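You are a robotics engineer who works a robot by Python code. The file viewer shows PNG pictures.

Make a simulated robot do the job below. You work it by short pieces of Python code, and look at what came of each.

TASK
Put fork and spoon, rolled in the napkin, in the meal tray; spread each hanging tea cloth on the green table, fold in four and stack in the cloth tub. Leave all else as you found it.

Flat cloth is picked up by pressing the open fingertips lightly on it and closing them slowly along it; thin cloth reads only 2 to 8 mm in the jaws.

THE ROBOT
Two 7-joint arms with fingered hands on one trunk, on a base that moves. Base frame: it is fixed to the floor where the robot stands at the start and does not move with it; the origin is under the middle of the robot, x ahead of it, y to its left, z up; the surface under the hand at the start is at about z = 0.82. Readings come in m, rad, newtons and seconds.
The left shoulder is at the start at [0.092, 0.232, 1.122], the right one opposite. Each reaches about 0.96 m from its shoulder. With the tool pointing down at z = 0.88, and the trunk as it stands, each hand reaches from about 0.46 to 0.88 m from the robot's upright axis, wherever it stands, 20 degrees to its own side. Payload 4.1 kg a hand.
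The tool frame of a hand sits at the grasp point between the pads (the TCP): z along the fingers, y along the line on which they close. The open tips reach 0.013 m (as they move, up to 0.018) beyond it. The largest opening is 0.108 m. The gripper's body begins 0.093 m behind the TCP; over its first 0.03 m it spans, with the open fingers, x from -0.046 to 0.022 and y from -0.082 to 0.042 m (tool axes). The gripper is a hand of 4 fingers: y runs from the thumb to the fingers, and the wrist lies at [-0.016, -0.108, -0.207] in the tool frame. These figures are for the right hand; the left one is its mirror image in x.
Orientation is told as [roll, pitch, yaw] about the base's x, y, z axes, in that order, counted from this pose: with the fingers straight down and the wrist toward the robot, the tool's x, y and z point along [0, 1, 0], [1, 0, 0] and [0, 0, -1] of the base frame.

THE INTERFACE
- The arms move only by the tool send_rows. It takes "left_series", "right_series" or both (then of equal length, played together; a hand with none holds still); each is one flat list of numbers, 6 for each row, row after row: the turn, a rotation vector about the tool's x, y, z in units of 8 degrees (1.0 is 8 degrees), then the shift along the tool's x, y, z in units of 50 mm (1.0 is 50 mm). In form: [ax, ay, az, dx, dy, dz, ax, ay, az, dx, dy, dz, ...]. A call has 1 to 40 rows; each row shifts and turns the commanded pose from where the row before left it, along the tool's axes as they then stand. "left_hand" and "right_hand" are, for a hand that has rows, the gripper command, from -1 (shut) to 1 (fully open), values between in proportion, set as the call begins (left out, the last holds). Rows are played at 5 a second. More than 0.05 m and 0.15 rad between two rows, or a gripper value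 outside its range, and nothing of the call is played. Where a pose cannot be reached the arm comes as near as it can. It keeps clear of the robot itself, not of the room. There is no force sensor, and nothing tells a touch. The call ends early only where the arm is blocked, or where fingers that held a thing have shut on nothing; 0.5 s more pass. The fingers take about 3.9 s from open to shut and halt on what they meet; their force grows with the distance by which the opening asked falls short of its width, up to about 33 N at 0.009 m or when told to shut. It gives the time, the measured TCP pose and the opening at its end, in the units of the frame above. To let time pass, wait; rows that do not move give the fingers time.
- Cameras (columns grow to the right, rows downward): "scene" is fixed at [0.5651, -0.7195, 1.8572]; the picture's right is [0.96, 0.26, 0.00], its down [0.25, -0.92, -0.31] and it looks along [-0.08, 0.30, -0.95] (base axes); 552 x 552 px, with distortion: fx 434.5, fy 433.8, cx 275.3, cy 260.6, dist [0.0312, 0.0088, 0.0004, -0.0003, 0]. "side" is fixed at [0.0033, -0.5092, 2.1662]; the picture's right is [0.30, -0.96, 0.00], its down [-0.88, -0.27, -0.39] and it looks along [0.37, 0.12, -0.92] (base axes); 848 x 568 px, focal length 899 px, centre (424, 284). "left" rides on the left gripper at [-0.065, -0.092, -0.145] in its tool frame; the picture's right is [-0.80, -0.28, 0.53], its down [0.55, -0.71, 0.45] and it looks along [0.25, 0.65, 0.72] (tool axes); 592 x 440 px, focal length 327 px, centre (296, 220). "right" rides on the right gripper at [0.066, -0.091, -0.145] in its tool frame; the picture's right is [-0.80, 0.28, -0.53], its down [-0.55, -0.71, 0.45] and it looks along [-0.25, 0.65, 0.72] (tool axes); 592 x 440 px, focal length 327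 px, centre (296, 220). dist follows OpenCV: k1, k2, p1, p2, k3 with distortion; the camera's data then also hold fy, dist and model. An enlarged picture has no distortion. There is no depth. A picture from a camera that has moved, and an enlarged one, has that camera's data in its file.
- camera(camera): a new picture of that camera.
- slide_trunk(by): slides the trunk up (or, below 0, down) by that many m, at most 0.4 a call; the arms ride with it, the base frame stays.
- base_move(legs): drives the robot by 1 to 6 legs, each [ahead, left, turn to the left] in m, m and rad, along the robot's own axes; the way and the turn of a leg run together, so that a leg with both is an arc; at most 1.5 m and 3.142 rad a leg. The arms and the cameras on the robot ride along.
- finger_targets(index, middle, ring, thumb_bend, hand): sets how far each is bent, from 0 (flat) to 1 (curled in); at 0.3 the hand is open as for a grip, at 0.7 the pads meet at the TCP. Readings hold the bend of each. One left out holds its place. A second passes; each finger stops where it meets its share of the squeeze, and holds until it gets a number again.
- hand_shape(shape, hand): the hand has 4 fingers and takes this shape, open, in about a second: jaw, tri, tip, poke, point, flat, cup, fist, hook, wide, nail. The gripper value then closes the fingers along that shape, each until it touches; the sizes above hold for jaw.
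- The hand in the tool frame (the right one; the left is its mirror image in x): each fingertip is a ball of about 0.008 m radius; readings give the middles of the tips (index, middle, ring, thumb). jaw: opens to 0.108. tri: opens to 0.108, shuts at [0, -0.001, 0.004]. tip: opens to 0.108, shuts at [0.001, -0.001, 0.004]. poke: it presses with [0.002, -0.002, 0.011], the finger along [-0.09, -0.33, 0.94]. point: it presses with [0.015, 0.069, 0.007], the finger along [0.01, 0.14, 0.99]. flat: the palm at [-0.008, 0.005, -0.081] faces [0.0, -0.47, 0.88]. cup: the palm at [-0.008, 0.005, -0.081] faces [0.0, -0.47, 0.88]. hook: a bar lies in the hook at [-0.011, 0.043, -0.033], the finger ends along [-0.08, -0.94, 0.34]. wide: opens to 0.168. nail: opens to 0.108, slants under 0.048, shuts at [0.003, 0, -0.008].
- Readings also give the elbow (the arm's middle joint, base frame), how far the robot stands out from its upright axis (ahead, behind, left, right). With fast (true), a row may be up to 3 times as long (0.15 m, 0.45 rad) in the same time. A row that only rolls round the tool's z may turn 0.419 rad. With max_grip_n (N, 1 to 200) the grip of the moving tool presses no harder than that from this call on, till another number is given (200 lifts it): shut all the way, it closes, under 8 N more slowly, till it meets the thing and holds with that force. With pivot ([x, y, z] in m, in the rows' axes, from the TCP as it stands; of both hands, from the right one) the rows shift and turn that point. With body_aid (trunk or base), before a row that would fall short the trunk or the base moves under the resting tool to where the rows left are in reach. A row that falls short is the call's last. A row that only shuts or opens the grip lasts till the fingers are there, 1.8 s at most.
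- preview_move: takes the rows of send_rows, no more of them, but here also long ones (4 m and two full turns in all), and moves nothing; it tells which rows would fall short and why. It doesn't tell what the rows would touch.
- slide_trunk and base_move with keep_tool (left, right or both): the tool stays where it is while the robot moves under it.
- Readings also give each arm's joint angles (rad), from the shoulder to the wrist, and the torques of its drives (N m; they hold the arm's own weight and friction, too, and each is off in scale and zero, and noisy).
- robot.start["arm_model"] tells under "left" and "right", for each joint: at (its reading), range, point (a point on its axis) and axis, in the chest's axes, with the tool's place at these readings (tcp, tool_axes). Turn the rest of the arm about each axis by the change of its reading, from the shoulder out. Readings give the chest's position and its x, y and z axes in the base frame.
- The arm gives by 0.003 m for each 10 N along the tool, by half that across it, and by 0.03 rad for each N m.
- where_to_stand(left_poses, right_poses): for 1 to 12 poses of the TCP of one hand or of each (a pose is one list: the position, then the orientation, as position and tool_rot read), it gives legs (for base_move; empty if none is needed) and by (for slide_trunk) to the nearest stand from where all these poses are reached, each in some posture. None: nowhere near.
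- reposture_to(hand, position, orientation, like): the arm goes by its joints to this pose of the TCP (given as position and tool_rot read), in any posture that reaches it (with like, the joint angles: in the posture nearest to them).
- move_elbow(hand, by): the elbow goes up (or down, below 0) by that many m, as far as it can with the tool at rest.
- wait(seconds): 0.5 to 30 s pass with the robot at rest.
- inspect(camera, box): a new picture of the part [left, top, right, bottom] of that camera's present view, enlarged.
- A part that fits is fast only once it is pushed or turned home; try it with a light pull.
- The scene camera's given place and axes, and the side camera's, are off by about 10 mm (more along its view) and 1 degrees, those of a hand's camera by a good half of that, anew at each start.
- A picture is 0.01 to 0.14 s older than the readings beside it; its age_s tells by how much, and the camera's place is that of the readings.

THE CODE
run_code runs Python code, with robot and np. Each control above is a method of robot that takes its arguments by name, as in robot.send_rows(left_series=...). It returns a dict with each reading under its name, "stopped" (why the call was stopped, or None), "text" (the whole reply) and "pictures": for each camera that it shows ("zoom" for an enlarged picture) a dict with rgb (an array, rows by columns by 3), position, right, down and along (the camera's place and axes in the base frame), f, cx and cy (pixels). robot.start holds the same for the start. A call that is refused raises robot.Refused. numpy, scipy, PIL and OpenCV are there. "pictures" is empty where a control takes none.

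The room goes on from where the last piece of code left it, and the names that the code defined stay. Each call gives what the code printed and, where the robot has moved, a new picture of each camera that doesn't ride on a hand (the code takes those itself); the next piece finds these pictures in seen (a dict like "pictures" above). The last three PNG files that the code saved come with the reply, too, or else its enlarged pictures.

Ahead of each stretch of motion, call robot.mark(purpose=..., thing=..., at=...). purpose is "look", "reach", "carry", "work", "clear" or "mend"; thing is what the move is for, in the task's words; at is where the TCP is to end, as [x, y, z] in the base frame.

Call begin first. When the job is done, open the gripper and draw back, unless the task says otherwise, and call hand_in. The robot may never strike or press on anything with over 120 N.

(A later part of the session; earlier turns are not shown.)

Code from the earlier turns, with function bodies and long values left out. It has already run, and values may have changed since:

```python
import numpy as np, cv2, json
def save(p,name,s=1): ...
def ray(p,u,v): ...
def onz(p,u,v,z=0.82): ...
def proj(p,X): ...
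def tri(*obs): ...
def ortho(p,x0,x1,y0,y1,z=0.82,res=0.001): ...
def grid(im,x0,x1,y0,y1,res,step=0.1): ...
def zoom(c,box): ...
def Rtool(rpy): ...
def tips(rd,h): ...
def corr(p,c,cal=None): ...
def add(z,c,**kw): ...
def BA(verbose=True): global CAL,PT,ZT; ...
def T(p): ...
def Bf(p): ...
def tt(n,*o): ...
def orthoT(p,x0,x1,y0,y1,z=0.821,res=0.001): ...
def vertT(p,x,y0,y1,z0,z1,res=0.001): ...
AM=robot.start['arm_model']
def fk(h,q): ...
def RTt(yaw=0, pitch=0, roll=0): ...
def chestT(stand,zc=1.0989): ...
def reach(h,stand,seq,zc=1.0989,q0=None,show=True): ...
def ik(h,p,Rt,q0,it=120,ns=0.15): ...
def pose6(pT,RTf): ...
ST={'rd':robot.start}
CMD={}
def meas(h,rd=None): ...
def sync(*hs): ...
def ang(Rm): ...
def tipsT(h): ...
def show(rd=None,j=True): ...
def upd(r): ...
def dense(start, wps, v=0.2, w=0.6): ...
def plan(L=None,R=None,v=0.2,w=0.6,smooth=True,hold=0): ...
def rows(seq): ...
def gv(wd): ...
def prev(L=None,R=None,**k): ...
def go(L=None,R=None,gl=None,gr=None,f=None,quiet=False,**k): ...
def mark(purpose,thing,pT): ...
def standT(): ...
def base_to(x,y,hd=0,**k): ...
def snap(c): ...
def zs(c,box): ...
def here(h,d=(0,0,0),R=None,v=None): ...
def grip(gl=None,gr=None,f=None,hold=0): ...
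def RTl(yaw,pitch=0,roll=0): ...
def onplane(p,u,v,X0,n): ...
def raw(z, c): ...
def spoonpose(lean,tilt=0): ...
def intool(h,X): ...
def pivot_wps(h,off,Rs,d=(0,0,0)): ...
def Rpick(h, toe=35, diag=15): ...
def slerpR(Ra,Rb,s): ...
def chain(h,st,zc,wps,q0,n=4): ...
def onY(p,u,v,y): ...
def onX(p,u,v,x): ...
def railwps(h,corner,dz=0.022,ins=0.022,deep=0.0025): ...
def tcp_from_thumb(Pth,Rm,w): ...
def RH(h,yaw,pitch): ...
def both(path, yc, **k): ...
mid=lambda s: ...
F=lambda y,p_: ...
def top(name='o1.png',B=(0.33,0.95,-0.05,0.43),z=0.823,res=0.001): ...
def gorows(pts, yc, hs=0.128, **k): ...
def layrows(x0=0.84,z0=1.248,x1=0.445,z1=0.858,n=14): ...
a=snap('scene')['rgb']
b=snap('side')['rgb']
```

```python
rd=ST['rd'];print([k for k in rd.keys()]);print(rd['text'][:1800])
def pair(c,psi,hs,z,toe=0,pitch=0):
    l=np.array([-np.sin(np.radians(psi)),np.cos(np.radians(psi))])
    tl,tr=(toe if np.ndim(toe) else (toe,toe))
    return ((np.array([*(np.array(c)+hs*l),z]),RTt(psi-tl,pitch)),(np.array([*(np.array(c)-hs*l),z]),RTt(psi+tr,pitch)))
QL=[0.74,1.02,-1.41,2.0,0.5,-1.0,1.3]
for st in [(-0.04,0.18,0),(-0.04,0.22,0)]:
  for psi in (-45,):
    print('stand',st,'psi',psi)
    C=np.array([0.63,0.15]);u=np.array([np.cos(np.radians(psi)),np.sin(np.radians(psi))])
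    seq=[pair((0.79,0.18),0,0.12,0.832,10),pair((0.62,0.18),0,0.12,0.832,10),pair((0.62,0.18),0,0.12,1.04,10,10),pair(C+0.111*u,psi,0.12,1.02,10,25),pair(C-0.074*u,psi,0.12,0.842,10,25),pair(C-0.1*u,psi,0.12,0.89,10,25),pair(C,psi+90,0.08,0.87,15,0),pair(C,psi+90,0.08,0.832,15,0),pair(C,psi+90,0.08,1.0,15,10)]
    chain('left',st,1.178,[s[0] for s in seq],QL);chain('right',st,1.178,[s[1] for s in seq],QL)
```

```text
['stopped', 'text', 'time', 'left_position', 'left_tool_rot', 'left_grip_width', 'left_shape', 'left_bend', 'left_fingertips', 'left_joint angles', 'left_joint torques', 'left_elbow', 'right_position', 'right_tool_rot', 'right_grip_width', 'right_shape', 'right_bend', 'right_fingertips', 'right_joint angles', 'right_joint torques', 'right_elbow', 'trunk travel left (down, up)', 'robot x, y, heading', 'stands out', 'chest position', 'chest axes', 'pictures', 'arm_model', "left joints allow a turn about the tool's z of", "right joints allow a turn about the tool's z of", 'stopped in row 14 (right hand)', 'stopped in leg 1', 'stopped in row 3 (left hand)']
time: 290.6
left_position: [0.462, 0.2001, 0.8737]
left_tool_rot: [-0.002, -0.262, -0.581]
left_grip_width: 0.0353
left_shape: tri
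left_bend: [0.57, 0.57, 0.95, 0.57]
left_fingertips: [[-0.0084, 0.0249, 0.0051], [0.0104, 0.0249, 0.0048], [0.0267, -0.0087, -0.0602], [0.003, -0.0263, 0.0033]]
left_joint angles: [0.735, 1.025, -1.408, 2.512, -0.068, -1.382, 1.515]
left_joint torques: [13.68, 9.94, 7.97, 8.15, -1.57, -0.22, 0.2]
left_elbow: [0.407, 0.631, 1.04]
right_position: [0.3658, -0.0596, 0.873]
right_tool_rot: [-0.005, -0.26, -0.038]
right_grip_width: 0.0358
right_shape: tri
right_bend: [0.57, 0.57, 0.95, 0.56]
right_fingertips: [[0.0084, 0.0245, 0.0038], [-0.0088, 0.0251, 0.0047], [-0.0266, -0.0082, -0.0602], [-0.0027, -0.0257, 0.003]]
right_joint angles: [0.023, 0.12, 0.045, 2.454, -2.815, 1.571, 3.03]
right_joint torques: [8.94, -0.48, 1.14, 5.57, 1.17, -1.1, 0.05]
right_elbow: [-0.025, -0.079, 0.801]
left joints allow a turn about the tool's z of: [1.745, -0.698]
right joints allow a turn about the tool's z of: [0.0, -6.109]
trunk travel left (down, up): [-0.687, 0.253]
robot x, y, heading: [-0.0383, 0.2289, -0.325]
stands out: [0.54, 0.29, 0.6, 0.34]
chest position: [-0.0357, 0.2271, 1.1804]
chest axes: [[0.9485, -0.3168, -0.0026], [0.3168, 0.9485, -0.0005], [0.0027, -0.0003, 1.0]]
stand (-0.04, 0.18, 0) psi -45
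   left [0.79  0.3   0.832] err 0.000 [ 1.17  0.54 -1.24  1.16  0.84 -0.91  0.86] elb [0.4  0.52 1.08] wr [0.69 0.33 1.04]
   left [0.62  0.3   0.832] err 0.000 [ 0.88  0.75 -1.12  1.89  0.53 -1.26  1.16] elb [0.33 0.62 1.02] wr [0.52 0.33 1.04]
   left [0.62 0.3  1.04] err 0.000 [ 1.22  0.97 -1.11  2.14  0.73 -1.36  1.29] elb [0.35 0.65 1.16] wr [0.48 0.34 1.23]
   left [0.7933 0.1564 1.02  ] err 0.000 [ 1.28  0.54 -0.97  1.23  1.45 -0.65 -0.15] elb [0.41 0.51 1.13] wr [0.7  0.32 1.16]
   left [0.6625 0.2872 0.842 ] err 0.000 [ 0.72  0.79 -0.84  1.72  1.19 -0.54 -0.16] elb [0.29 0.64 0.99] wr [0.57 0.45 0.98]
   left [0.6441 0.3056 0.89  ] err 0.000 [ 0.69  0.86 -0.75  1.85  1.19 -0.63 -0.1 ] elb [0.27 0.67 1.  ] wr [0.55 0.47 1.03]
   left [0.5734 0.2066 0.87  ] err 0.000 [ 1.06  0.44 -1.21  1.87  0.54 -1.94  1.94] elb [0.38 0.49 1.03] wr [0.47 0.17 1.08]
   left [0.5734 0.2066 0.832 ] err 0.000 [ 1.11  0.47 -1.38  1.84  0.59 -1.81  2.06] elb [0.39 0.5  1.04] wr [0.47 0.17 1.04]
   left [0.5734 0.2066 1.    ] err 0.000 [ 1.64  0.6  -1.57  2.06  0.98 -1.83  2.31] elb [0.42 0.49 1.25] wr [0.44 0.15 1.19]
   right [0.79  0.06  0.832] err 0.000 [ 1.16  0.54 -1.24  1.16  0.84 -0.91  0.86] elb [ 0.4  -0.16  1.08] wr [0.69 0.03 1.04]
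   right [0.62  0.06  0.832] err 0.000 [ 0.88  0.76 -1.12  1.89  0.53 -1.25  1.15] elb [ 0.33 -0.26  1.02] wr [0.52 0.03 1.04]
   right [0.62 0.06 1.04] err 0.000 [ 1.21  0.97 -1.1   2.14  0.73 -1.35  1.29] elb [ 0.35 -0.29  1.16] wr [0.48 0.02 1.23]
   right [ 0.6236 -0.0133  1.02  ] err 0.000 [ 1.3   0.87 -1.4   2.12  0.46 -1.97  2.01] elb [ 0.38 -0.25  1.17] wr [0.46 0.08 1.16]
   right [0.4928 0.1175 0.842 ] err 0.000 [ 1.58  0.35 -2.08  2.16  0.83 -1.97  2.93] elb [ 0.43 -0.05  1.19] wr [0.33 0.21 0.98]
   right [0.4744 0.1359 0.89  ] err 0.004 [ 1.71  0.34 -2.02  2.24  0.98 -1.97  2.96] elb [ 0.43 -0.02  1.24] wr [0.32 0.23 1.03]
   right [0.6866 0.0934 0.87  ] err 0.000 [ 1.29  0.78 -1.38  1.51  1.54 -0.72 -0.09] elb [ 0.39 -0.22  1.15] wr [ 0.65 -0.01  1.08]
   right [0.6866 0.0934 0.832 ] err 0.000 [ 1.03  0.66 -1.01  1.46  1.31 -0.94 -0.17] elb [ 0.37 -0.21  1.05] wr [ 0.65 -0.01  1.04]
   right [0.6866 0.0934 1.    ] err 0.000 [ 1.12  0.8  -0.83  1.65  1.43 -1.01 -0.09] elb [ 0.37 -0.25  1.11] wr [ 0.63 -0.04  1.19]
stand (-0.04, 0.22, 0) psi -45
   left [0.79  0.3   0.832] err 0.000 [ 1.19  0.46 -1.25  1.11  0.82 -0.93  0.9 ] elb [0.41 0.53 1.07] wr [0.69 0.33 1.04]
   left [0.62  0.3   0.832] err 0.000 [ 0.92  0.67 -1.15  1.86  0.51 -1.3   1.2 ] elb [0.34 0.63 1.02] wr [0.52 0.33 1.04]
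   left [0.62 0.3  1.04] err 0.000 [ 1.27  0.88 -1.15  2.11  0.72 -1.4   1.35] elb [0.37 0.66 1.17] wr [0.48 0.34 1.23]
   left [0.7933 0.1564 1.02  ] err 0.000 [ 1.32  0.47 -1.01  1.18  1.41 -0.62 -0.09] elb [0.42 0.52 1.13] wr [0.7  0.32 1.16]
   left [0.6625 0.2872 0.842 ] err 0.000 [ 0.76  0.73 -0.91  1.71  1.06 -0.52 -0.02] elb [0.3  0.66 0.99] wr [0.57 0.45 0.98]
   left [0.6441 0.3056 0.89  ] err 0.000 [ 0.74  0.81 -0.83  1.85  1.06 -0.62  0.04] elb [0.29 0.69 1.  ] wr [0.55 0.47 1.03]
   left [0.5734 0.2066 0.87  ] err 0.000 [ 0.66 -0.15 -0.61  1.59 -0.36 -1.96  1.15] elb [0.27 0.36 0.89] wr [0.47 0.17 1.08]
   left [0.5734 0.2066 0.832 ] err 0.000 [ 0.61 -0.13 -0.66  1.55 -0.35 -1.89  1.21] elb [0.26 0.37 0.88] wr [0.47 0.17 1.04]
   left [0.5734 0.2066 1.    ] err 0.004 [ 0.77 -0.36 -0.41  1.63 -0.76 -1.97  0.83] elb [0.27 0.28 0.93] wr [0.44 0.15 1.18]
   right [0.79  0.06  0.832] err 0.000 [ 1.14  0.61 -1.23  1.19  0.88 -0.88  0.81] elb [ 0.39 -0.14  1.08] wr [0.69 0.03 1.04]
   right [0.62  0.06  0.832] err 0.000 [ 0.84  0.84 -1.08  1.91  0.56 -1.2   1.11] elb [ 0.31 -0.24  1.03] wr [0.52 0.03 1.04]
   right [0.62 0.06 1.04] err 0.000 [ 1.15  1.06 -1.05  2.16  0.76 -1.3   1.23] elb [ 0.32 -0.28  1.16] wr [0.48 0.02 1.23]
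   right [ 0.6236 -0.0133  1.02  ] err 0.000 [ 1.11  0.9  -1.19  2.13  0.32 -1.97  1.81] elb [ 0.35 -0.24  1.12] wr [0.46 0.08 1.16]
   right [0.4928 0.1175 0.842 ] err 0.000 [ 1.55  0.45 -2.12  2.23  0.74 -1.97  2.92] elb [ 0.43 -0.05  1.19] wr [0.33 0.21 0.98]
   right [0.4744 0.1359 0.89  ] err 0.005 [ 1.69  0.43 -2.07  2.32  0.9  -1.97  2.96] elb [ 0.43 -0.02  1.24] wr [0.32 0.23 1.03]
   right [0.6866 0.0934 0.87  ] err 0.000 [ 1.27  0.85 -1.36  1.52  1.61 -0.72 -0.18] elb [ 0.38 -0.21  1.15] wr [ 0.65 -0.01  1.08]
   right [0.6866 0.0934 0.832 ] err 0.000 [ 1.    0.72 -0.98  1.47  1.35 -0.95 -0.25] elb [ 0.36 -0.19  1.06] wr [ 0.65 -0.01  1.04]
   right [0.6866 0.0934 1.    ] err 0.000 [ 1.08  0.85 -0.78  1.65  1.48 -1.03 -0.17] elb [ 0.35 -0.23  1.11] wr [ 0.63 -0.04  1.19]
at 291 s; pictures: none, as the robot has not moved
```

```python
def chainq(h,st,zc,wps,q0,n=3):
    c,Rc_=chestT(st,zc);q=np.array(q0);pw=None;Q=[];E=[];EL=[]
    for p,Rt in wps:
        p=np.array(p,float)
        for s in (np.linspace(0,1,n+1)[1:] if pw else [1]):
            pp=p if not pw else pw[0]*(1-s)+p*s;RR=Rt if not pw else slerpR(pw[1],Rt,s)
            q,e_=ik(h,Rc_.T@(pp-c),Rc_.T@RR,q);Q.append(q);E.append(e_);EL.append((fk(h,q)[2]@Rc_.T+c)[3])
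        pw=(p,Rt)
    Q=np.array(Q);return dict(e=max(E),q6=(Q[:,5].min(),Q[:,5].max()),q4=(Q[:,3].min(),Q[:,3].max()),q7=(Q[:,6].min(),Q[:,6].max()),q2=Q[:,1].min(),el=np.array(EL)[:,2].min())
def rep(st,seq,zc=1.178):
    o=[chainq(h,st,zc,[s[i] for s in seq],QL) for i,h in enumerate(('left','right'))]
    print(st,' | '.join('e%.3f q6 %.2f %.2f q4 %.2f %.2f q7 %.1f %.1f el%.2f'%(d['e'],*d['q6'],*d['q4'],*d['q7'],d['el']) for d in o))
for psi,C in ((-30,(0.64,0.10)),(-35,(0.63,0.08)),(-45,(0.63,0.08))):
    C=np.array(C);u=np.array([np.cos(np.radians(psi)),np.sin(np.radians(psi))]);print('psi',psi,C)
    A=[pair((0.62,0.18),0,0.12,0.832,10),pair((0.62,0.18),0,0.12,1.04,10,10),pair(C+0.111*u,psi,0.12,1.02,10,20),pair(C-0.074*u,psi,0.12,0.842,10,20),pair(C-0.1*u,psi,0.12,0.89,10,20)]
    for st in [(-0.04,0.18,0),(-0.09,0.2,0),(-0.07,0.25,-10),(-0.06,0.28,-15)]: rep(st,A)
    B=[pair(C,psi+90,0.08,0.87,15,0),pair(C,psi+90,0.08,0.832,15,0),pair(C,psi+90,0.08,1.03,15,10)]
    TB=[pair((0.72,-0.287),0,0.08,1.04,15,20),pair((0.82,-0.287),0,0.08,0.95,15,30),pair((0.73,-0.287),0,0.08,0.845,15,10)]
    for st in [(-0.04,0.18,0),(-0.04,0.0,0),(0.0,-0.15,0),(0.0,-0.22,10),(0.02,-0.26,15),(0.0,-0.15,20)]:
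        print(' B',end='');rep(st,B)
for st in [(0.0,-0.15,0),(0.0,-0.22,10),(0.02,-0.26,15),(-0.02,-0.28,0)]:
    print(' T',end='');rep(st,TB)
```

```text
psi -30 [0.64 0.1 ]
(-0.04, 0.18, 0) e0.000 q6 -1.35 -0.71 q4 1.30 2.14 q7 0.5 1.3 el0.98 | e0.000 q6 -1.80 -1.19 q4 1.90 2.17 q7 0.7 1.6 el0.81
(-0.09, 0.2, 0) e0.000 q6 -1.31 -0.67 q4 0.94 1.95 q7 0.2 1.2 el0.98 | e0.000 q6 -1.69 -1.08 q4 1.73 2.09 q7 0.8 1.5 el0.82
(-0.07, 0.25, -10) e0.000 q6 -1.42 -0.72 q4 1.27 2.13 q7 0.6 1.4 el0.97 | e0.000 q6 -1.65 -1.03 q4 1.66 2.09 q7 0.9 1.4 el0.84
(-0.06, 0.28, -15) e0.000 q6 -1.48 -0.76 q4 1.37 2.20 q7 0.7 1.5 el0.97 | e0.000 q6 -1.62 -1.00 q4 1.62 2.09 q7 0.9 1.4 el0.85
 B(-0.04, 0.18, 0) e0.000 q6 -1.91 -1.74 q4 1.65 1.80 q7 2.4 2.6 el1.11 | e0.000 q6 -1.27 -0.96 q4 1.18 1.35 q7 -0.7 -0.6 el1.06
 B(-0.04, 0.0, 0) e0.000 q6 -1.93 -1.84 q4 1.96 2.16 q7 2.2 2.4 el1.07 | e0.000 q6 -1.14 -0.92 q4 0.99 1.25 q7 -0.6 -0.4 el1.06
 B(0.0, -0.15, 0) e0.000 q6 -1.91 -1.78 q4 2.17 2.40 q7 2.0 2.2 el1.05 | e0.000 q6 -1.02 -0.88 q4 0.78 1.16 q7 -0.4 -0.2 el1.08
 B(0.0, -0.22, 10) e0.000 q6 -1.82 -1.65 q4 2.01 2.25 q7 1.8 2.0 el1.04 | e0.000 q6 -1.00 -0.85 q4 0.85 1.22 q7 -0.3 -0.0 el1.07
 B(0.02, -0.26, 15) e0.000 q6 -1.77 -1.60 q4 1.99 2.22 q7 1.8 1.9 el1.04 | e0.000 q6 -0.98 -0.82 q4 0.98 1.31 q7 -0.1 0.1 el1.07
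 B(0.0, -0.15, 20) e0.000 q6 -1.84 -1.71 q4 1.87 2.10 q7 1.9 2.1 el1.04 | e0.000 q6 -1.00 -0.77 q4 1.41 1.63 q7 0.0 0.1 el1.06
psi -35 [0.63 0.08]
(-0.04, 0.18, 0) e0.000 q6 -1.35 -0.67 q4 1.25 2.14 q7 0.3 1.3 el0.98 | e0.000 q6 -1.91 -1.19 q4 1.90 2.21 q7 0.7 1.7 el0.81
(-0.09, 0.2, 0) e0.000 q6 -1.31 -0.64 q4 0.84 1.95 q7 0.0 1.2 el0.99 | e0.000 q6 -1.77 -1.08 q4 1.73 2.08 q7 0.8 1.6 el0.82
(-0.07, 0.25, -10) e0.000 q6 -1.42 -0.69 q4 1.21 2.13 q7 0.4 1.4 el0.98 | e0.000 q6 -1.67 -1.03 q4 1.66 2.09 q7 0.8 1.5 el0.83
(-0.06, 0.28, -15) e0.000 q6 -1.48 -0.72 q4 1.32 2.20 q7 0.6 1.5 el0.98 | e0.000 q6 -1.66 -1.00 q4 1.62 2.09 q7 0.9 1.4 el0.83
 B(-0.04, 0.18, 0) e0.000 q6 -1.92 -1.74 q4 1.67 1.83 q7 2.3 2.5 el1.09 | e0.000 q6 -1.20 -0.88 q4 1.32 1.48 q7 -0.6 -0.5 el1.06
 B(-0.04, 0.0, 0) e0.000 q6 -1.94 -1.84 q4 1.98 2.20 q7 2.1 2.4 el1.05 | e0.000 q6 -1.08 -0.84 q4 1.20 1.43 q7 -0.3 -0.2 el1.06
 B(0.0, -0.15, 0) e0.000 q6 -1.91 -1.77 q4 2.20 2.44 q7 2.0 2.1 el1.04 | e0.000 q6 -0.98 -0.83 q4 1.08 1.37 q7 -0.1 0.0 el1.06
 B(0.0, -0.22, 10) e0.000 q6 -1.79 -1.63 q4 2.05 2.29 q7 1.8 1.9 el1.04 | e0.000 q6 -0.97 -0.82 q4 1.12 1.42 q7 0.0 0.2 el1.06
 B(0.02, -0.26, 15) e0.000 q6 -1.74 -1.57 q4 2.03 2.27 q7 1.7 1.8 el1.04 | e0.000 q6 -0.97 -0.82 q4 1.21 1.49 q7 0.2 0.3 el1.06
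 B(0.0, -0.15, 20) e0.000 q6 -1.82 -1.69 q4 1.91 2.14 q7 1.8 2.0 el1.03 | e0.000 q6 -0.97 -0.77 q4 1.56 1.77 q7 0.2 0.3 el1.06
psi -45 [0.63 0.08]
(-0.04, 0.18, 0) e0.000 q6 -1.35 -0.61 q4 1.06 2.14 q7 -0.1 1.3 el1.00 | e0.000 q6 -1.97 -1.19 q4 1.90 2.38 q7 1.2 2.9 el1.05
(-0.09, 0.2, 0) e0.105 q6 -1.31 -0.78 q4 0.07 1.95 q7 -1.3 1.2 el1.06 | e0.000 q6 -1.97 -1.08 q4 1.73 2.26 q7 1.1 2.6 el1.04
(-0.07, 0.25, -10) e0.000 q6 -1.42 -0.60 q4 1.01 2.13 q7 -0.0 1.4 el1.00 | e0.000 q6 -1.88 -1.03 q4 1.66 2.01 q7 0.8 1.7 el0.82
(-0.06, 0.28, -15) e0.000 q6 -1.48 -0.60 q4 1.16 2.20 q7 0.2 1.5 el1.00 | e0.000 q6 -1.81 -1.00 q4 1.62 1.98 q7 0.8 1.6 el0.83
 B(-0.04, 0.18, 0) e0.000 q6 -1.92 -1.78 q4 1.70 1.91 q7 2.0 2.3 el1.05 | e0.000 q6 -1.07 -0.76 q4 1.47 1.64 q7 -0.3 -0.2 el1.06
 B(-0.04, 0.0, 0) e0.000 q6 -1.88 -1.76 q4 2.00 2.23 q7 1.9 2.1 el1.03 | e0.000 q6 -1.00 -0.79 q4 1.36 1.59 q7 -0.0 0.1 el1.06
 B(0.0, -0.15, 0) e0.000 q6 -1.79 -1.62 q4 2.19 2.43 q7 1.8 1.9 el1.04 | e0.000 q6 -0.96 -0.83 q4 1.24 1.52 q7 0.2 0.4 el1.06
 B(0.0, -0.22, 10) e0.000 q6 -1.65 -1.48 q4 2.03 2.28 q7 1.6 1.7 el1.04 | e0.000 q6 -0.99 -0.85 q4 1.27 1.55 q7 0.4 0.5 el1.06
 B(0.02, -0.26, 15) e0.000 q6 -1.58 -1.42 q4 2.00 2.25 q7 1.5 1.6 el1.04 | e0.000 q6 -1.02 -0.89 q4 1.34 1.61 q7 0.5 0.6 el1.05
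 B(0.0, -0.15, 20) e0.000 q6 -1.70 -1.56 q4 1.90 2.15 q7 1.6 1.8 el1.03 | e0.000 q6 -1.00 -0.85 q4 1.65 1.88 q7 0.5 0.6 el1.05
 T(0.0, -0.15, 0) e0.000 q6 -1.30 -0.93 q4 1.34 1.79 q7 1.1 1.3 el0.99 | e0.000 q6 -0.93 -0.66 q4 1.59 2.01 q7 0.8 1.1 el1.02
 T(0.0, -0.22, 10) e0.000 q6 -1.17 -0.78 q4 1.25 1.73 q7 1.0 1.2 el1.00 | e0.000 q6 -1.04 -0.79 q4 1.73 2.15 q7 1.0 1.3 el1.01
 T(0.02, -0.26, 15) e0.000 q6 -1.14 -0.76 q4 1.30 1.77 q7 1.0 1.2 el1.00 | e0.000 q6 -1.15 -0.89 q4 1.86 2.26 q7 1.1 1.4 el1.01
 T(-0.02, -0.28, 0) e0.000 q6 -1.14 -0.80 q4 1.44 1.89 q7 0.9 1.2 el0.99 | e0.000 q6 -1.12 -0.79 q4 1.46 1.91 q7 0.9 1.2 el0.99
at 291 s; pictures: none, as the robot has not moved
```

```python
sync()
L=[here('left',(0,0,0.04)),((0.46,0.31,0.945),RTt(-15,10))]
R=[here('right',(0,0,0.04)),here('right',(0.02,0,0.085))]
r=prev(L,R)
c,Rc_=chestT(standT(),1.18)
qR,e=ik('right',Rc_.T@(np.array([0.60,0.03,0.94])-c),Rc_.T@RTt(5,3),[0.88,0.76,-1.12,1.89,0.53,-1.25,1.15]);print(qR,e)
if 'short' not in r['text'] or 'no row' in r['text'].lower() or True:
    print(r['text'])
```

```text
4 rows: every row is in reach
left fingertips at the last pose, as now bent (base frame): [[0.551, 0.126, 0.945], [0.561, 0.142, 0.946], [0.534, 0.18, 1.003], [0.515, 0.163, 0.938]]
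right fingertips at the last pose, as now bent (base frame): [[0.411, -0.059, 0.962], [0.41, -0.077, 0.962], [0.36, -0.092, 1.015], [0.361, -0.067, 0.949]]
[ 1.0316  0.891  -1.0479  1.886   0.7067 -1.2753  1.1335] 1.1606545933703196e-07
every row is in reach
left fingertips at the last pose, as now bent (base frame): [[0.551, 0.126, 0.945], [0.561, 0.142, 0.946], [0.534, 0.18, 1.003], [0.515, 0.163, 0.938]]
right fingertips at the last pose, as now bent (base frame): [[0.411, -0.059, 0.962], [0.41, -0.077, 0.962], [0.36, -0.092, 1.015], [0.361, -0.067, 0.949]]
at 291 s; pictures: scene, side
```

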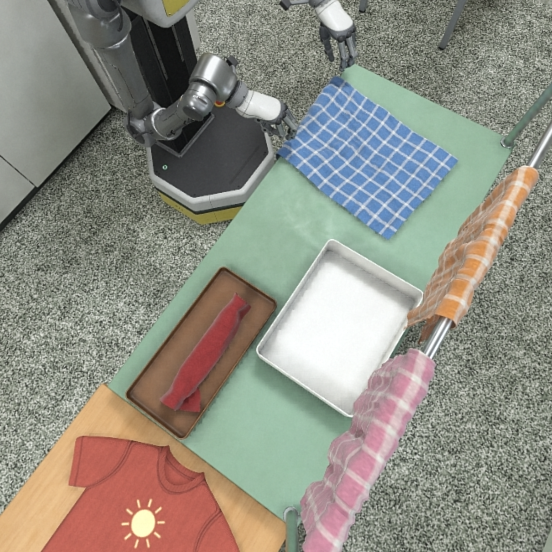

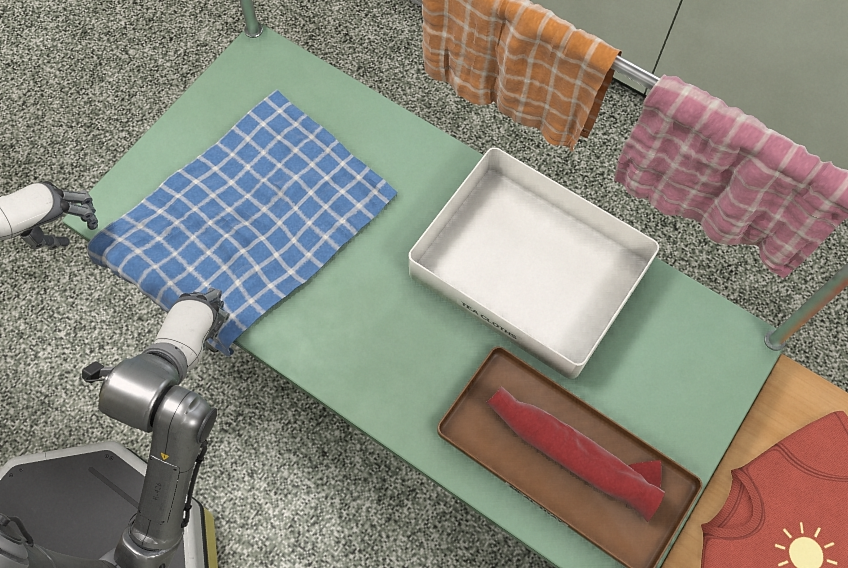

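```python
mark('mend','blue tea cloth',(0.74,0.01,0.88))
L=[here('left',(0,0,0.04)),((0.50,0.30,0.94),RTt(-15,8))]
ok=go(L,R,gl=0.05,gr=0.05)
if ok:
    p6=pose6((0.60,0.03,0.94),RTt(5,3))
    r=upd(robot.reposture_to(hand='right',position=p6[:3],orientation=p6[3:],like=[float(x) for x in qR]));sync('right');show()
    if not r['stopped']:
        base_to(-0.05,0.2,0);show()
sc,sd=top('o1.png')
```

```text
t 293.5 stopped None
left [0.5015 0.2994 0.9397] [-15.1   8.    0. ] w 0.0482 dev [ 1.5 -0.6 -0.3] q [ 0.56  0.26 -0.47  2.16  0.2  -1.76  0.52]
right [0.3872 0.0588 0.9582] [15.1 14.8  0.1] w 0.0492 dev [ 1.3 -0.1  0.2] q [ 0.3   0.03  0.18  2.51 -2.85  1.91  3.01]
t 299.1 stopped None
left [0.501  0.2988 0.9392] [-15.1   8.    0. ] w 0.0482 dev [ 1.  -1.2 -0.8] q [ 0.56  0.26 -0.47  2.17  0.2  -1.76  0.52]
right [0.6002 0.0301 0.9395] [4.9 3.  0.2] w 0.0494 dev [0. 0. 0.] q [ 1.01  0.88 -1.01  1.92  0.69 -1.31  1.13]
stand [-0.0505  0.2     0.0654] None
t 300.8 stopped None
left [0.5576 0.2965 0.9398] [-14.9   8.1   0.1] w 0.0482 dev [0. 0. 0.] q [ 0.56  0.26 -0.47  2.17  0.2  -1.76  0.52]
right [0.6576 0.0283 0.9406] [5.1 3.  0.2] w 0.0494 dev [0. 0. 0.] q [ 1.01  0.88 -1.01  1.92  0.69 -1.32  1.13]
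at 301 s; pictures: scene, side, o1.png
```

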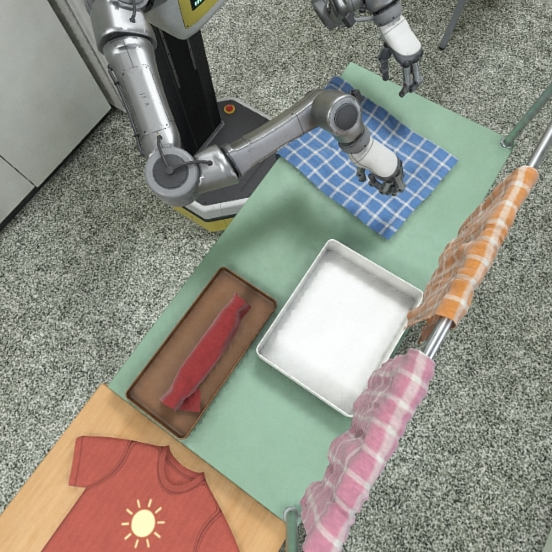

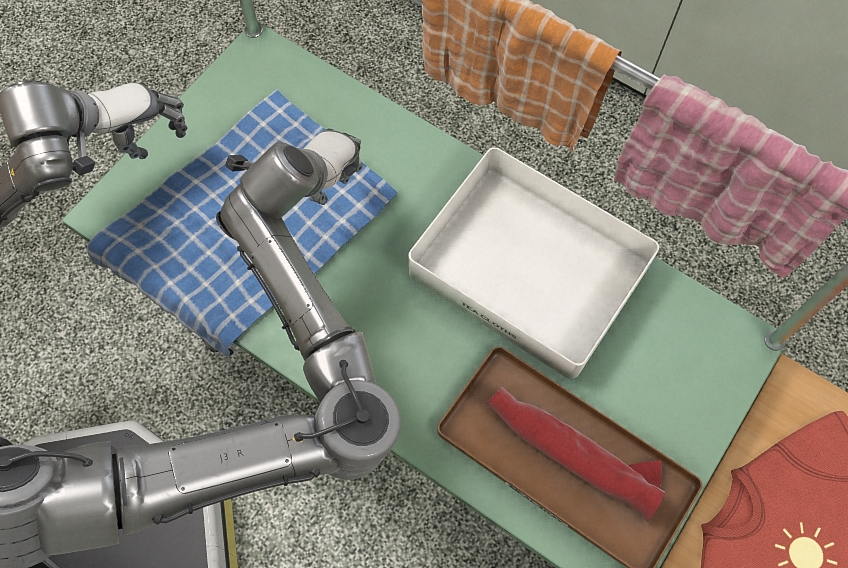

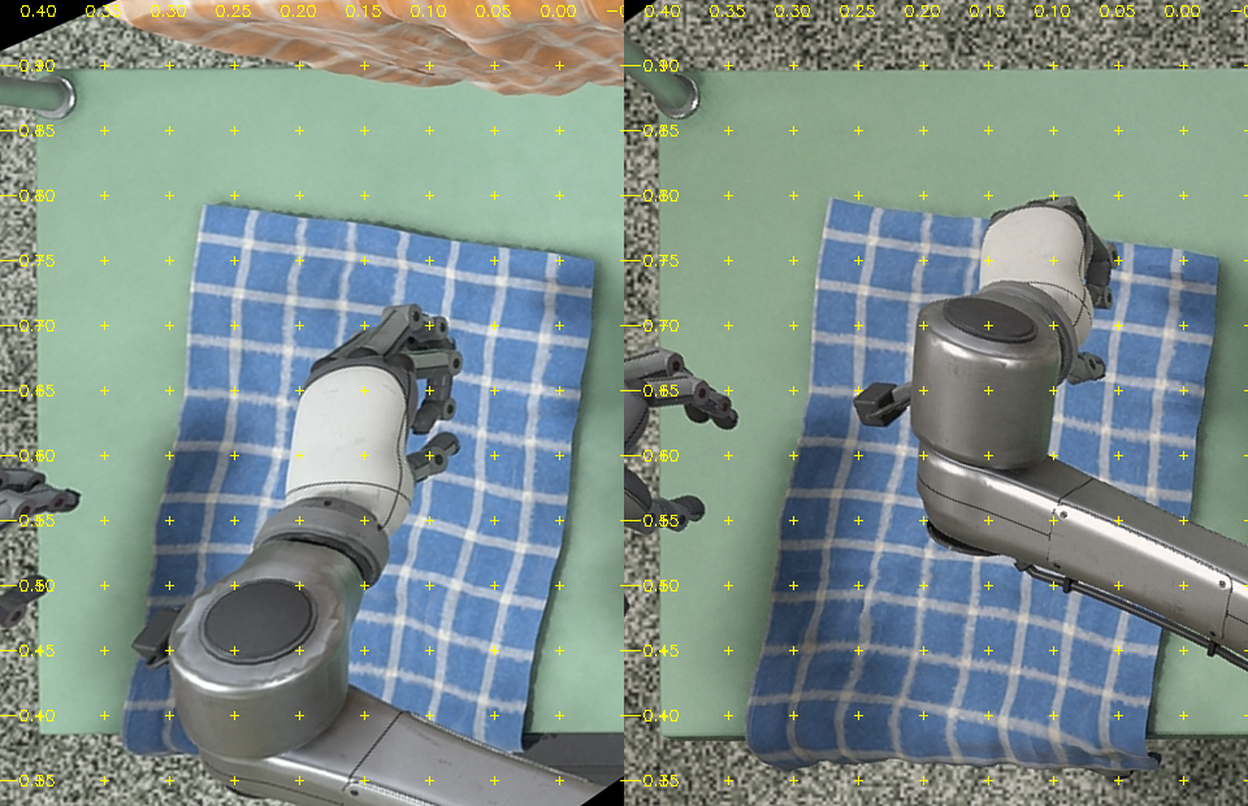

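```python
print(T(ST['rd']['left_elbow']),T(ST['rd']['right_elbow']))
def LR(*ps,v=None):
    vs=v if v is not None else [None]*len(ps)
    return [p[0]+((w,) if w else ()) for p,w in zip(ps,vs)],[p[1]+((w,) if w else ()) for p,w in zip(ps,vs)]
P0=lambda z:pair((0.722,0.131),-8.1,0.117,z,8,0.5)
L,R=LR(P0(0.865),P0(0.845),P0(0.8315),v=[0.2,0.1,0.04])
chain('left',standT(),1.18,[(CMD['left'][0],CMD['left'][1])]+[l[:2] for l in L]+[pair((0.796,0.178),0,0.117,0.8315,8,0.5)[0]],ST['rd']['left_joint angles'])
r=prev(L+[pair((0.796,0.178),0,0.117,0.8315,8,0.5)[0]],R+[pair((0.796,0.178),0,0.117,0.8315,8,0.5)[1]])
```

```text
[0.2568 0.4985 0.88  ] [ 0.3297 -0.2655  1.089 ]
   left [0.5576 0.2965 0.9398] err 0.000 [ 0.64  0.45 -0.62  2.17  0.32 -1.68  0.75] elb [0.28 0.56 0.92] wr [0.43 0.35 1.13]
   left [0.7385 0.2468 0.865 ] err 0.000 [ 1.09  0.46 -1.05  1.33  0.7  -1.1   0.81] elb [0.38 0.52 1.05] wr [0.64 0.29 1.07]
   left [0.7385 0.2468 0.845 ] err 0.000 [ 1.09  0.46 -1.09  1.31  0.7  -1.06  0.83] elb [0.38 0.52 1.05] wr [0.64 0.29 1.05]
   left [0.7385 0.2468 0.8315] err 0.000 [ 1.07  0.45 -1.09  1.29  0.68 -1.04  0.83] elb [0.38 0.52 1.04] wr [0.64 0.29 1.04]
   left [0.796  0.295  0.8315] err 0.000 [ 1.12  0.39 -1.04  1.    0.72 -0.98  0.77] elb [0.39 0.49 1.05] wr [0.69 0.33 1.04]
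11 rows: every row is in reach
left fingertips at the last pose, as now bent (base frame): [[0.874, 0.006, 0.828], [0.882, 0.023, 0.829], [0.853, 0.057, 0.892], [0.82, 0.046, 0.829]]
right fingertips at the last pose, as now bent (base frame): [[0.808, -0.191, 0.827], [0.806, -0.209, 0.828], [0.762, -0.219, 0.891], [0.742, -0.191, 0.828]]
at 301 s; pictures: scene, side
```

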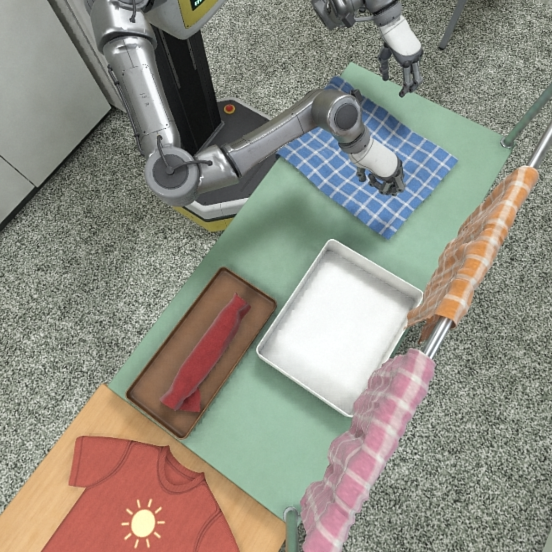

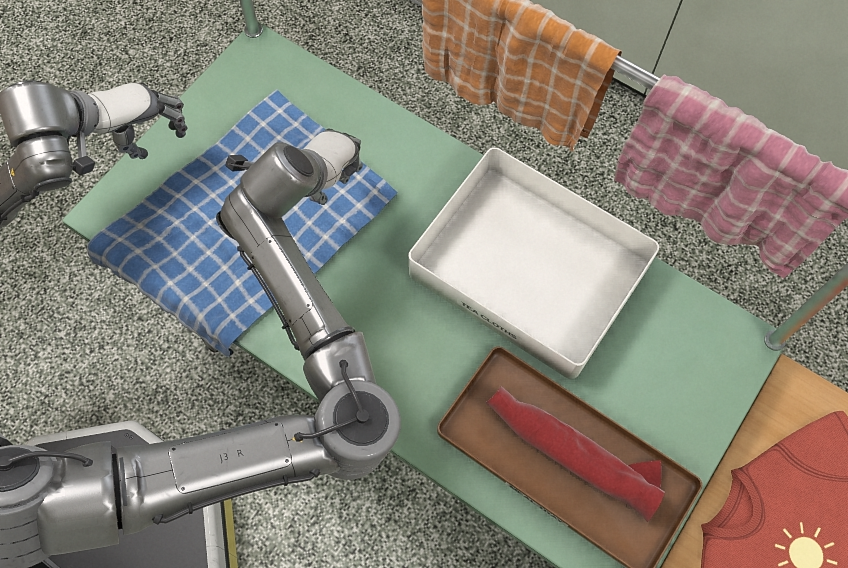

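```python
mark('mend','blue tea cloth',(0.796,0.061,0.8315))
ok=go(L,R)
if ok:
    L,R=LR(pair((0.796,0.178),0,0.118,0.8315,8,0.5),v=[0.08])
    go(L,R)
print(T(ST['rd']['left_elbow']),T(ST['rd']['right_elbow']))
sc,sd=top('o1.png')
```

```text
t 302.7 stopped None
left [0.7389 0.2468 0.833 ] [-15.9   0.7   0.1] w 0.0485 dev [0.4 0.  1.5] q [ 0.88  0.23 -0.62  1.27  0.39 -1.24  0.51]
right [0.7057 0.0154 0.8336] [-0.2  0.6  0. ] w 0.0497 dev [0.2 0.3 2.1] q [ 0.94  0.74 -1.07  1.6   0.59 -1.17  1.12]
t 304.6 stopped None
left [0.7967 0.2958 0.8331] [-7.8  0.7 -0.1] w 0.0497 dev [ 0.7 -0.2  1.6] q [ 0.99  0.22 -0.59  1.    0.41 -1.13  0.52]
right [0.7965 0.06   0.8337] [ 7.7  0.6 -0.1] w 0.0504 dev [ 0.5 -0.   2.2] q [ 1.12  0.53 -1.12  1.13  0.78 -0.95  0.82]
[0.3697 0.4476 0.998 ] [ 0.3873 -0.1378  1.064 ]
at 305 s; pictures: scene, side, o1.png
```

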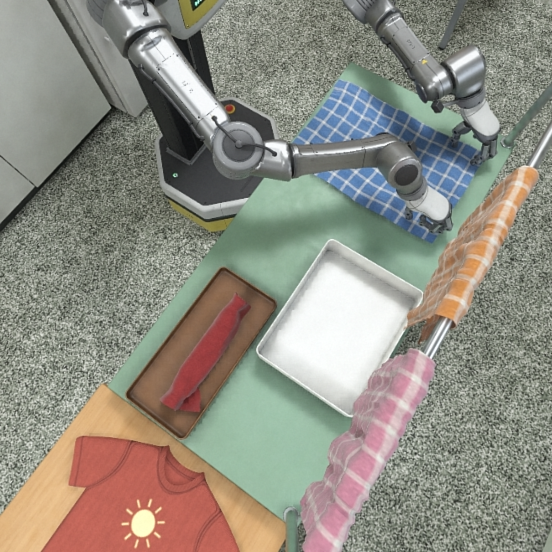

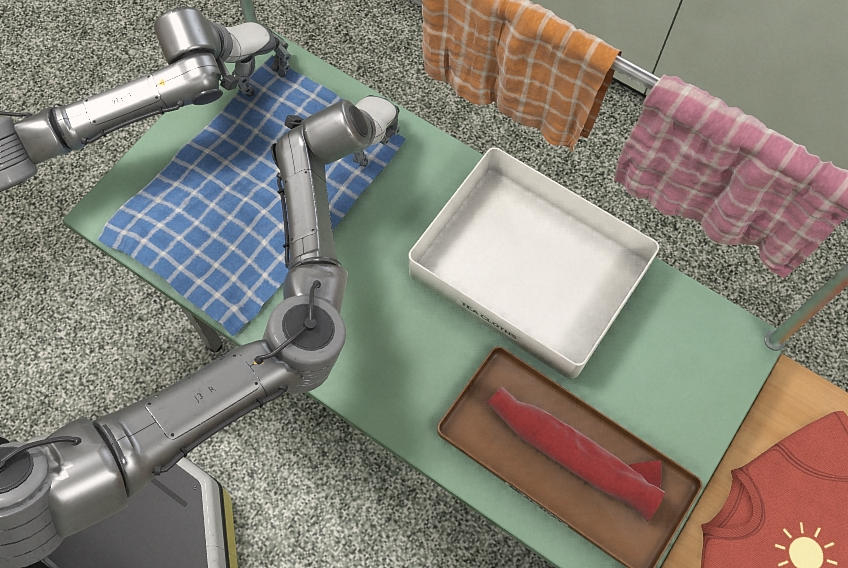

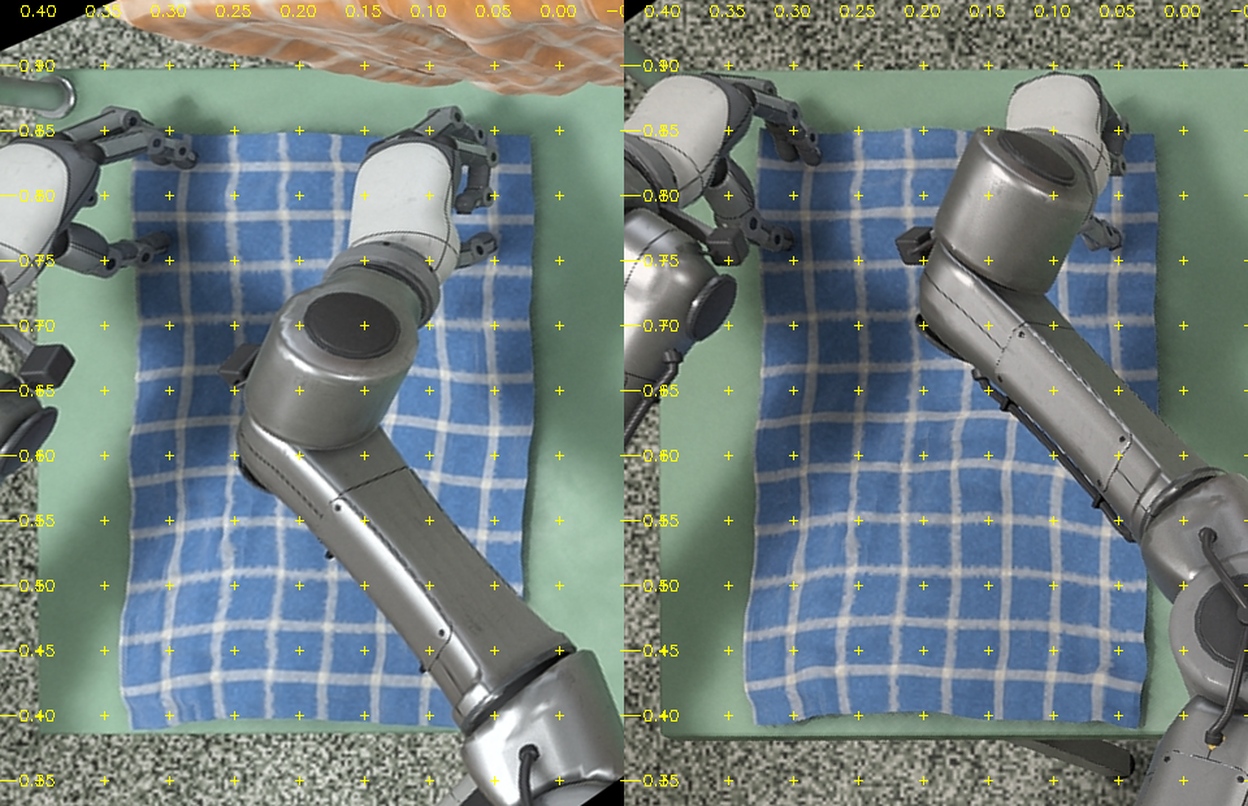

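```python
mark('reach','blue tea cloth',(0.622,0.054,0.833))
L,R=LR(pair((0.796,0.178),0,0.118,0.856,8,0.5),v=[0.08]);go(L,R,quiet=True)
L,R=LR(pair((0.74,0.177),0,0.119,0.878,7,0.5),pair((0.65,0.175),0,0.12,0.875,5,0.5),pair((0.622,0.174),0,0.12,0.856,5,0.5),v=[0.15,0.15,0.1])
go(L,R,gl=0.08,gr=0.08,f=15)
print(T(ST['rd']['left_elbow']),T(ST['rd']['right_elbow']),ST['rd']['left_fingertips'],ST['rd']['right_fingertips'])
sc,sd=top('o1.png')
```

```text
t 308.1 stopped None
left [0.6217 0.2934 0.8569] [-5.   0.4  0.1] w 0.0811 dev [-0.3 -0.6  0.9] q [ 0.64  0.3  -0.59  1.82  0.21 -1.61  0.73]
right [0.6221 0.0539 0.856 ] [5.2 0.8 0.1] w 0.0802 dev [ 0.1 -0.1  0. ] q [ 0.9   0.81 -1.09  1.93  0.54 -1.3   1.22]
[0.2802 0.5074 0.901 ] [ 0.3173 -0.2538  1.041 ] [[-0.01, 0.0467, 0.0052], [0.009, 0.0478, 0.0039], [0.0267, -0.0087, -0.0602], [0.0054, -0.0491, 0.0033]] [[0.0101, 0.0473, 0.0042], [-0.0108, 0.048, 0.0032], [-0.0266, -0.0082, -0.0602], [-0.0051, -0.0478, 0.0028]]
at 308 s; pictures: scene, side, o1.png
```

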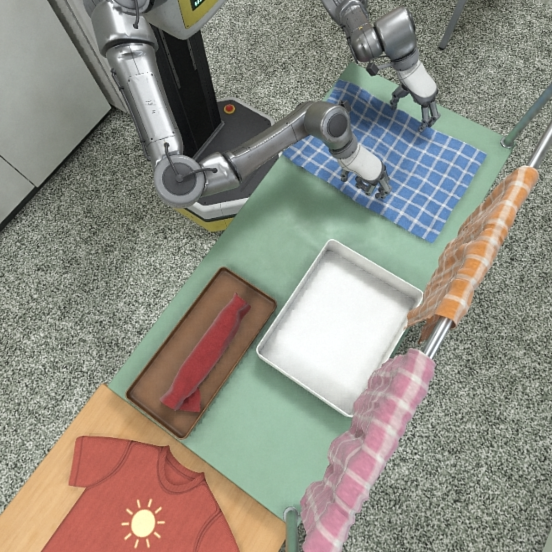

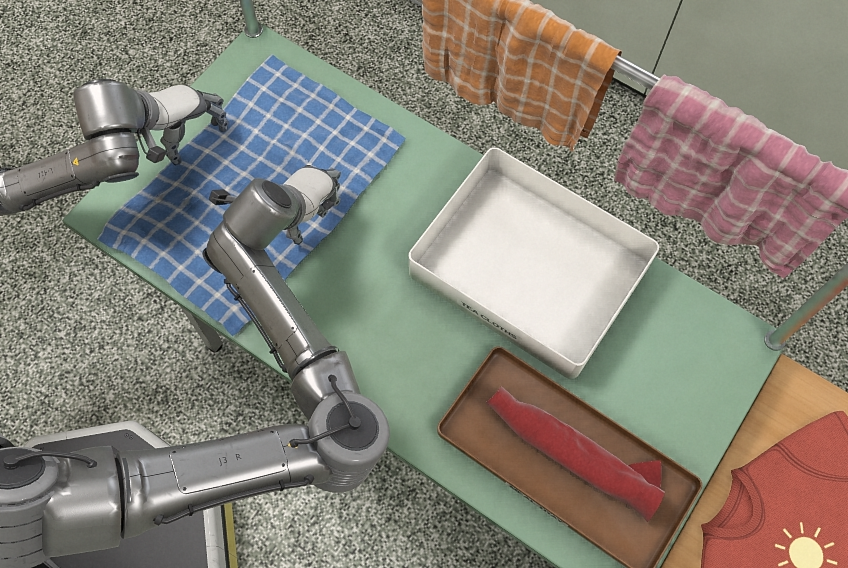

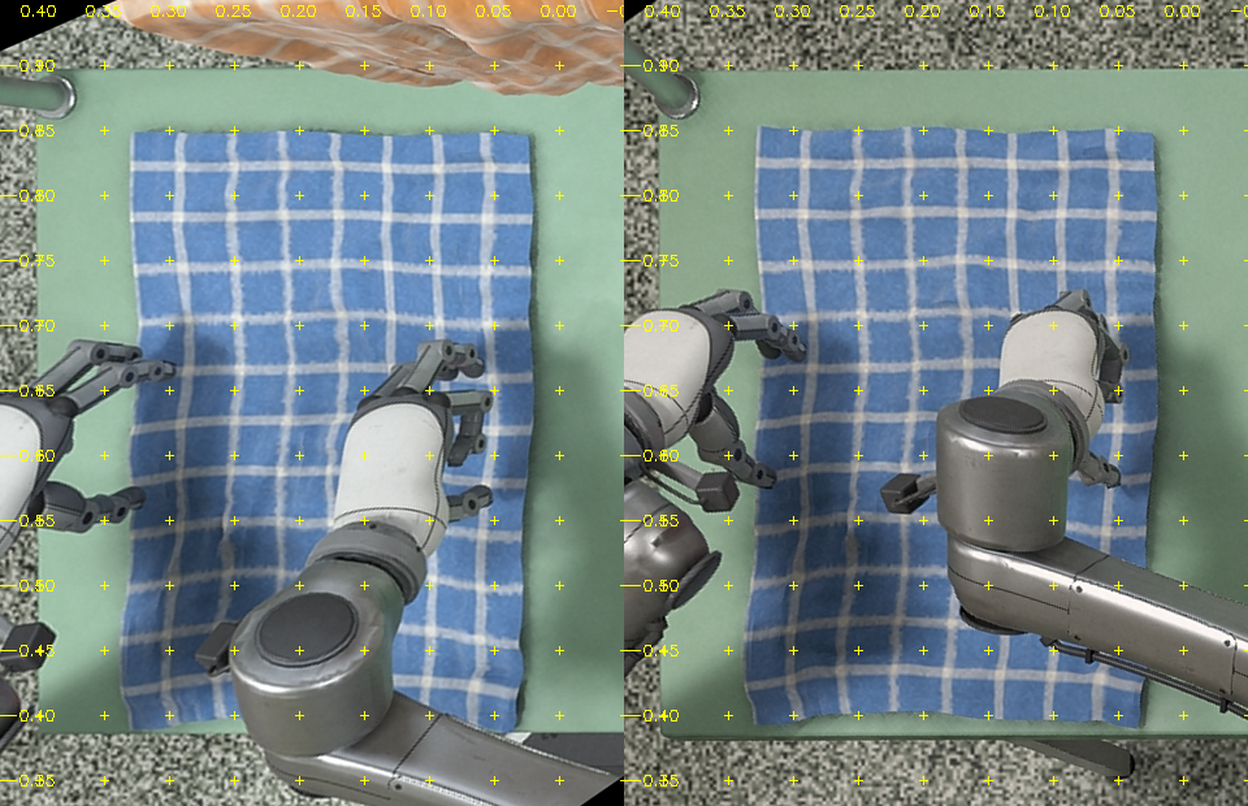

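```python
L,R=LR(pair((0.622,0.174),0,0.12,0.8315,5,0.5),v=[0.04]);go(L,R)
mark('work','blue tea cloth',(0.622,0.054,0.88))
grip(0,0,f=15,hold=3)
L,R=LR(pair((0.622,0.174),0,0.121,0.88,5,0.5),v=[0.07]);go(L,R)
sc,sd=top('o1.png')
save(np.hstack([snap('left')['rgb'],snap('right')['rgb']]),'o2.png',1.3)
```

```text
t 309.9 stopped None
left [0.6212 0.2937 0.8326] [-5.1  0.5  0.1] w 0.0811 dev [-0.8 -0.3  1.1] q [ 0.61  0.3  -0.61  1.78  0.19 -1.55  0.73]
right [0.622  0.0533 0.8332] [5.2 0.8 0. ] w 0.0802 dev [-0.  -0.7  1.7] q [ 0.87  0.79 -1.11  1.9   0.5  -1.27  1.22]
t 314.8 stopped None
left [0.6213 0.2934 0.8338] [-5.   0.4  0. ] w 0.0 dev [-0.7 -0.6  2.3] q [ 0.61  0.3  -0.61  1.78  0.19 -1.55  0.73]
right [0.6216 0.054  0.8347] [5.3 0.8 0.1] w 0.0 dev [-0.4 -0.   3.2] q [ 0.87  0.79 -1.11  1.9   0.51 -1.27  1.21]
t 316.8 stopped None
left [0.6215 0.2942 0.8799] [-5.   0.4  0.1] w 0.0 dev [-0.5 -0.8 -0.1] q [ 0.67  0.31 -0.58  1.84  0.24 -1.66  0.74]
right [0.6229 0.0527 0.8792] [5.2 0.7 0.1] w 0.0 dev [ 0.9 -0.3 -0.8] q [ 0.93  0.83 -1.08  1.96  0.59 -1.33  1.21]
at 317 s; pictures: scene, side, o1.png, o2.png
```

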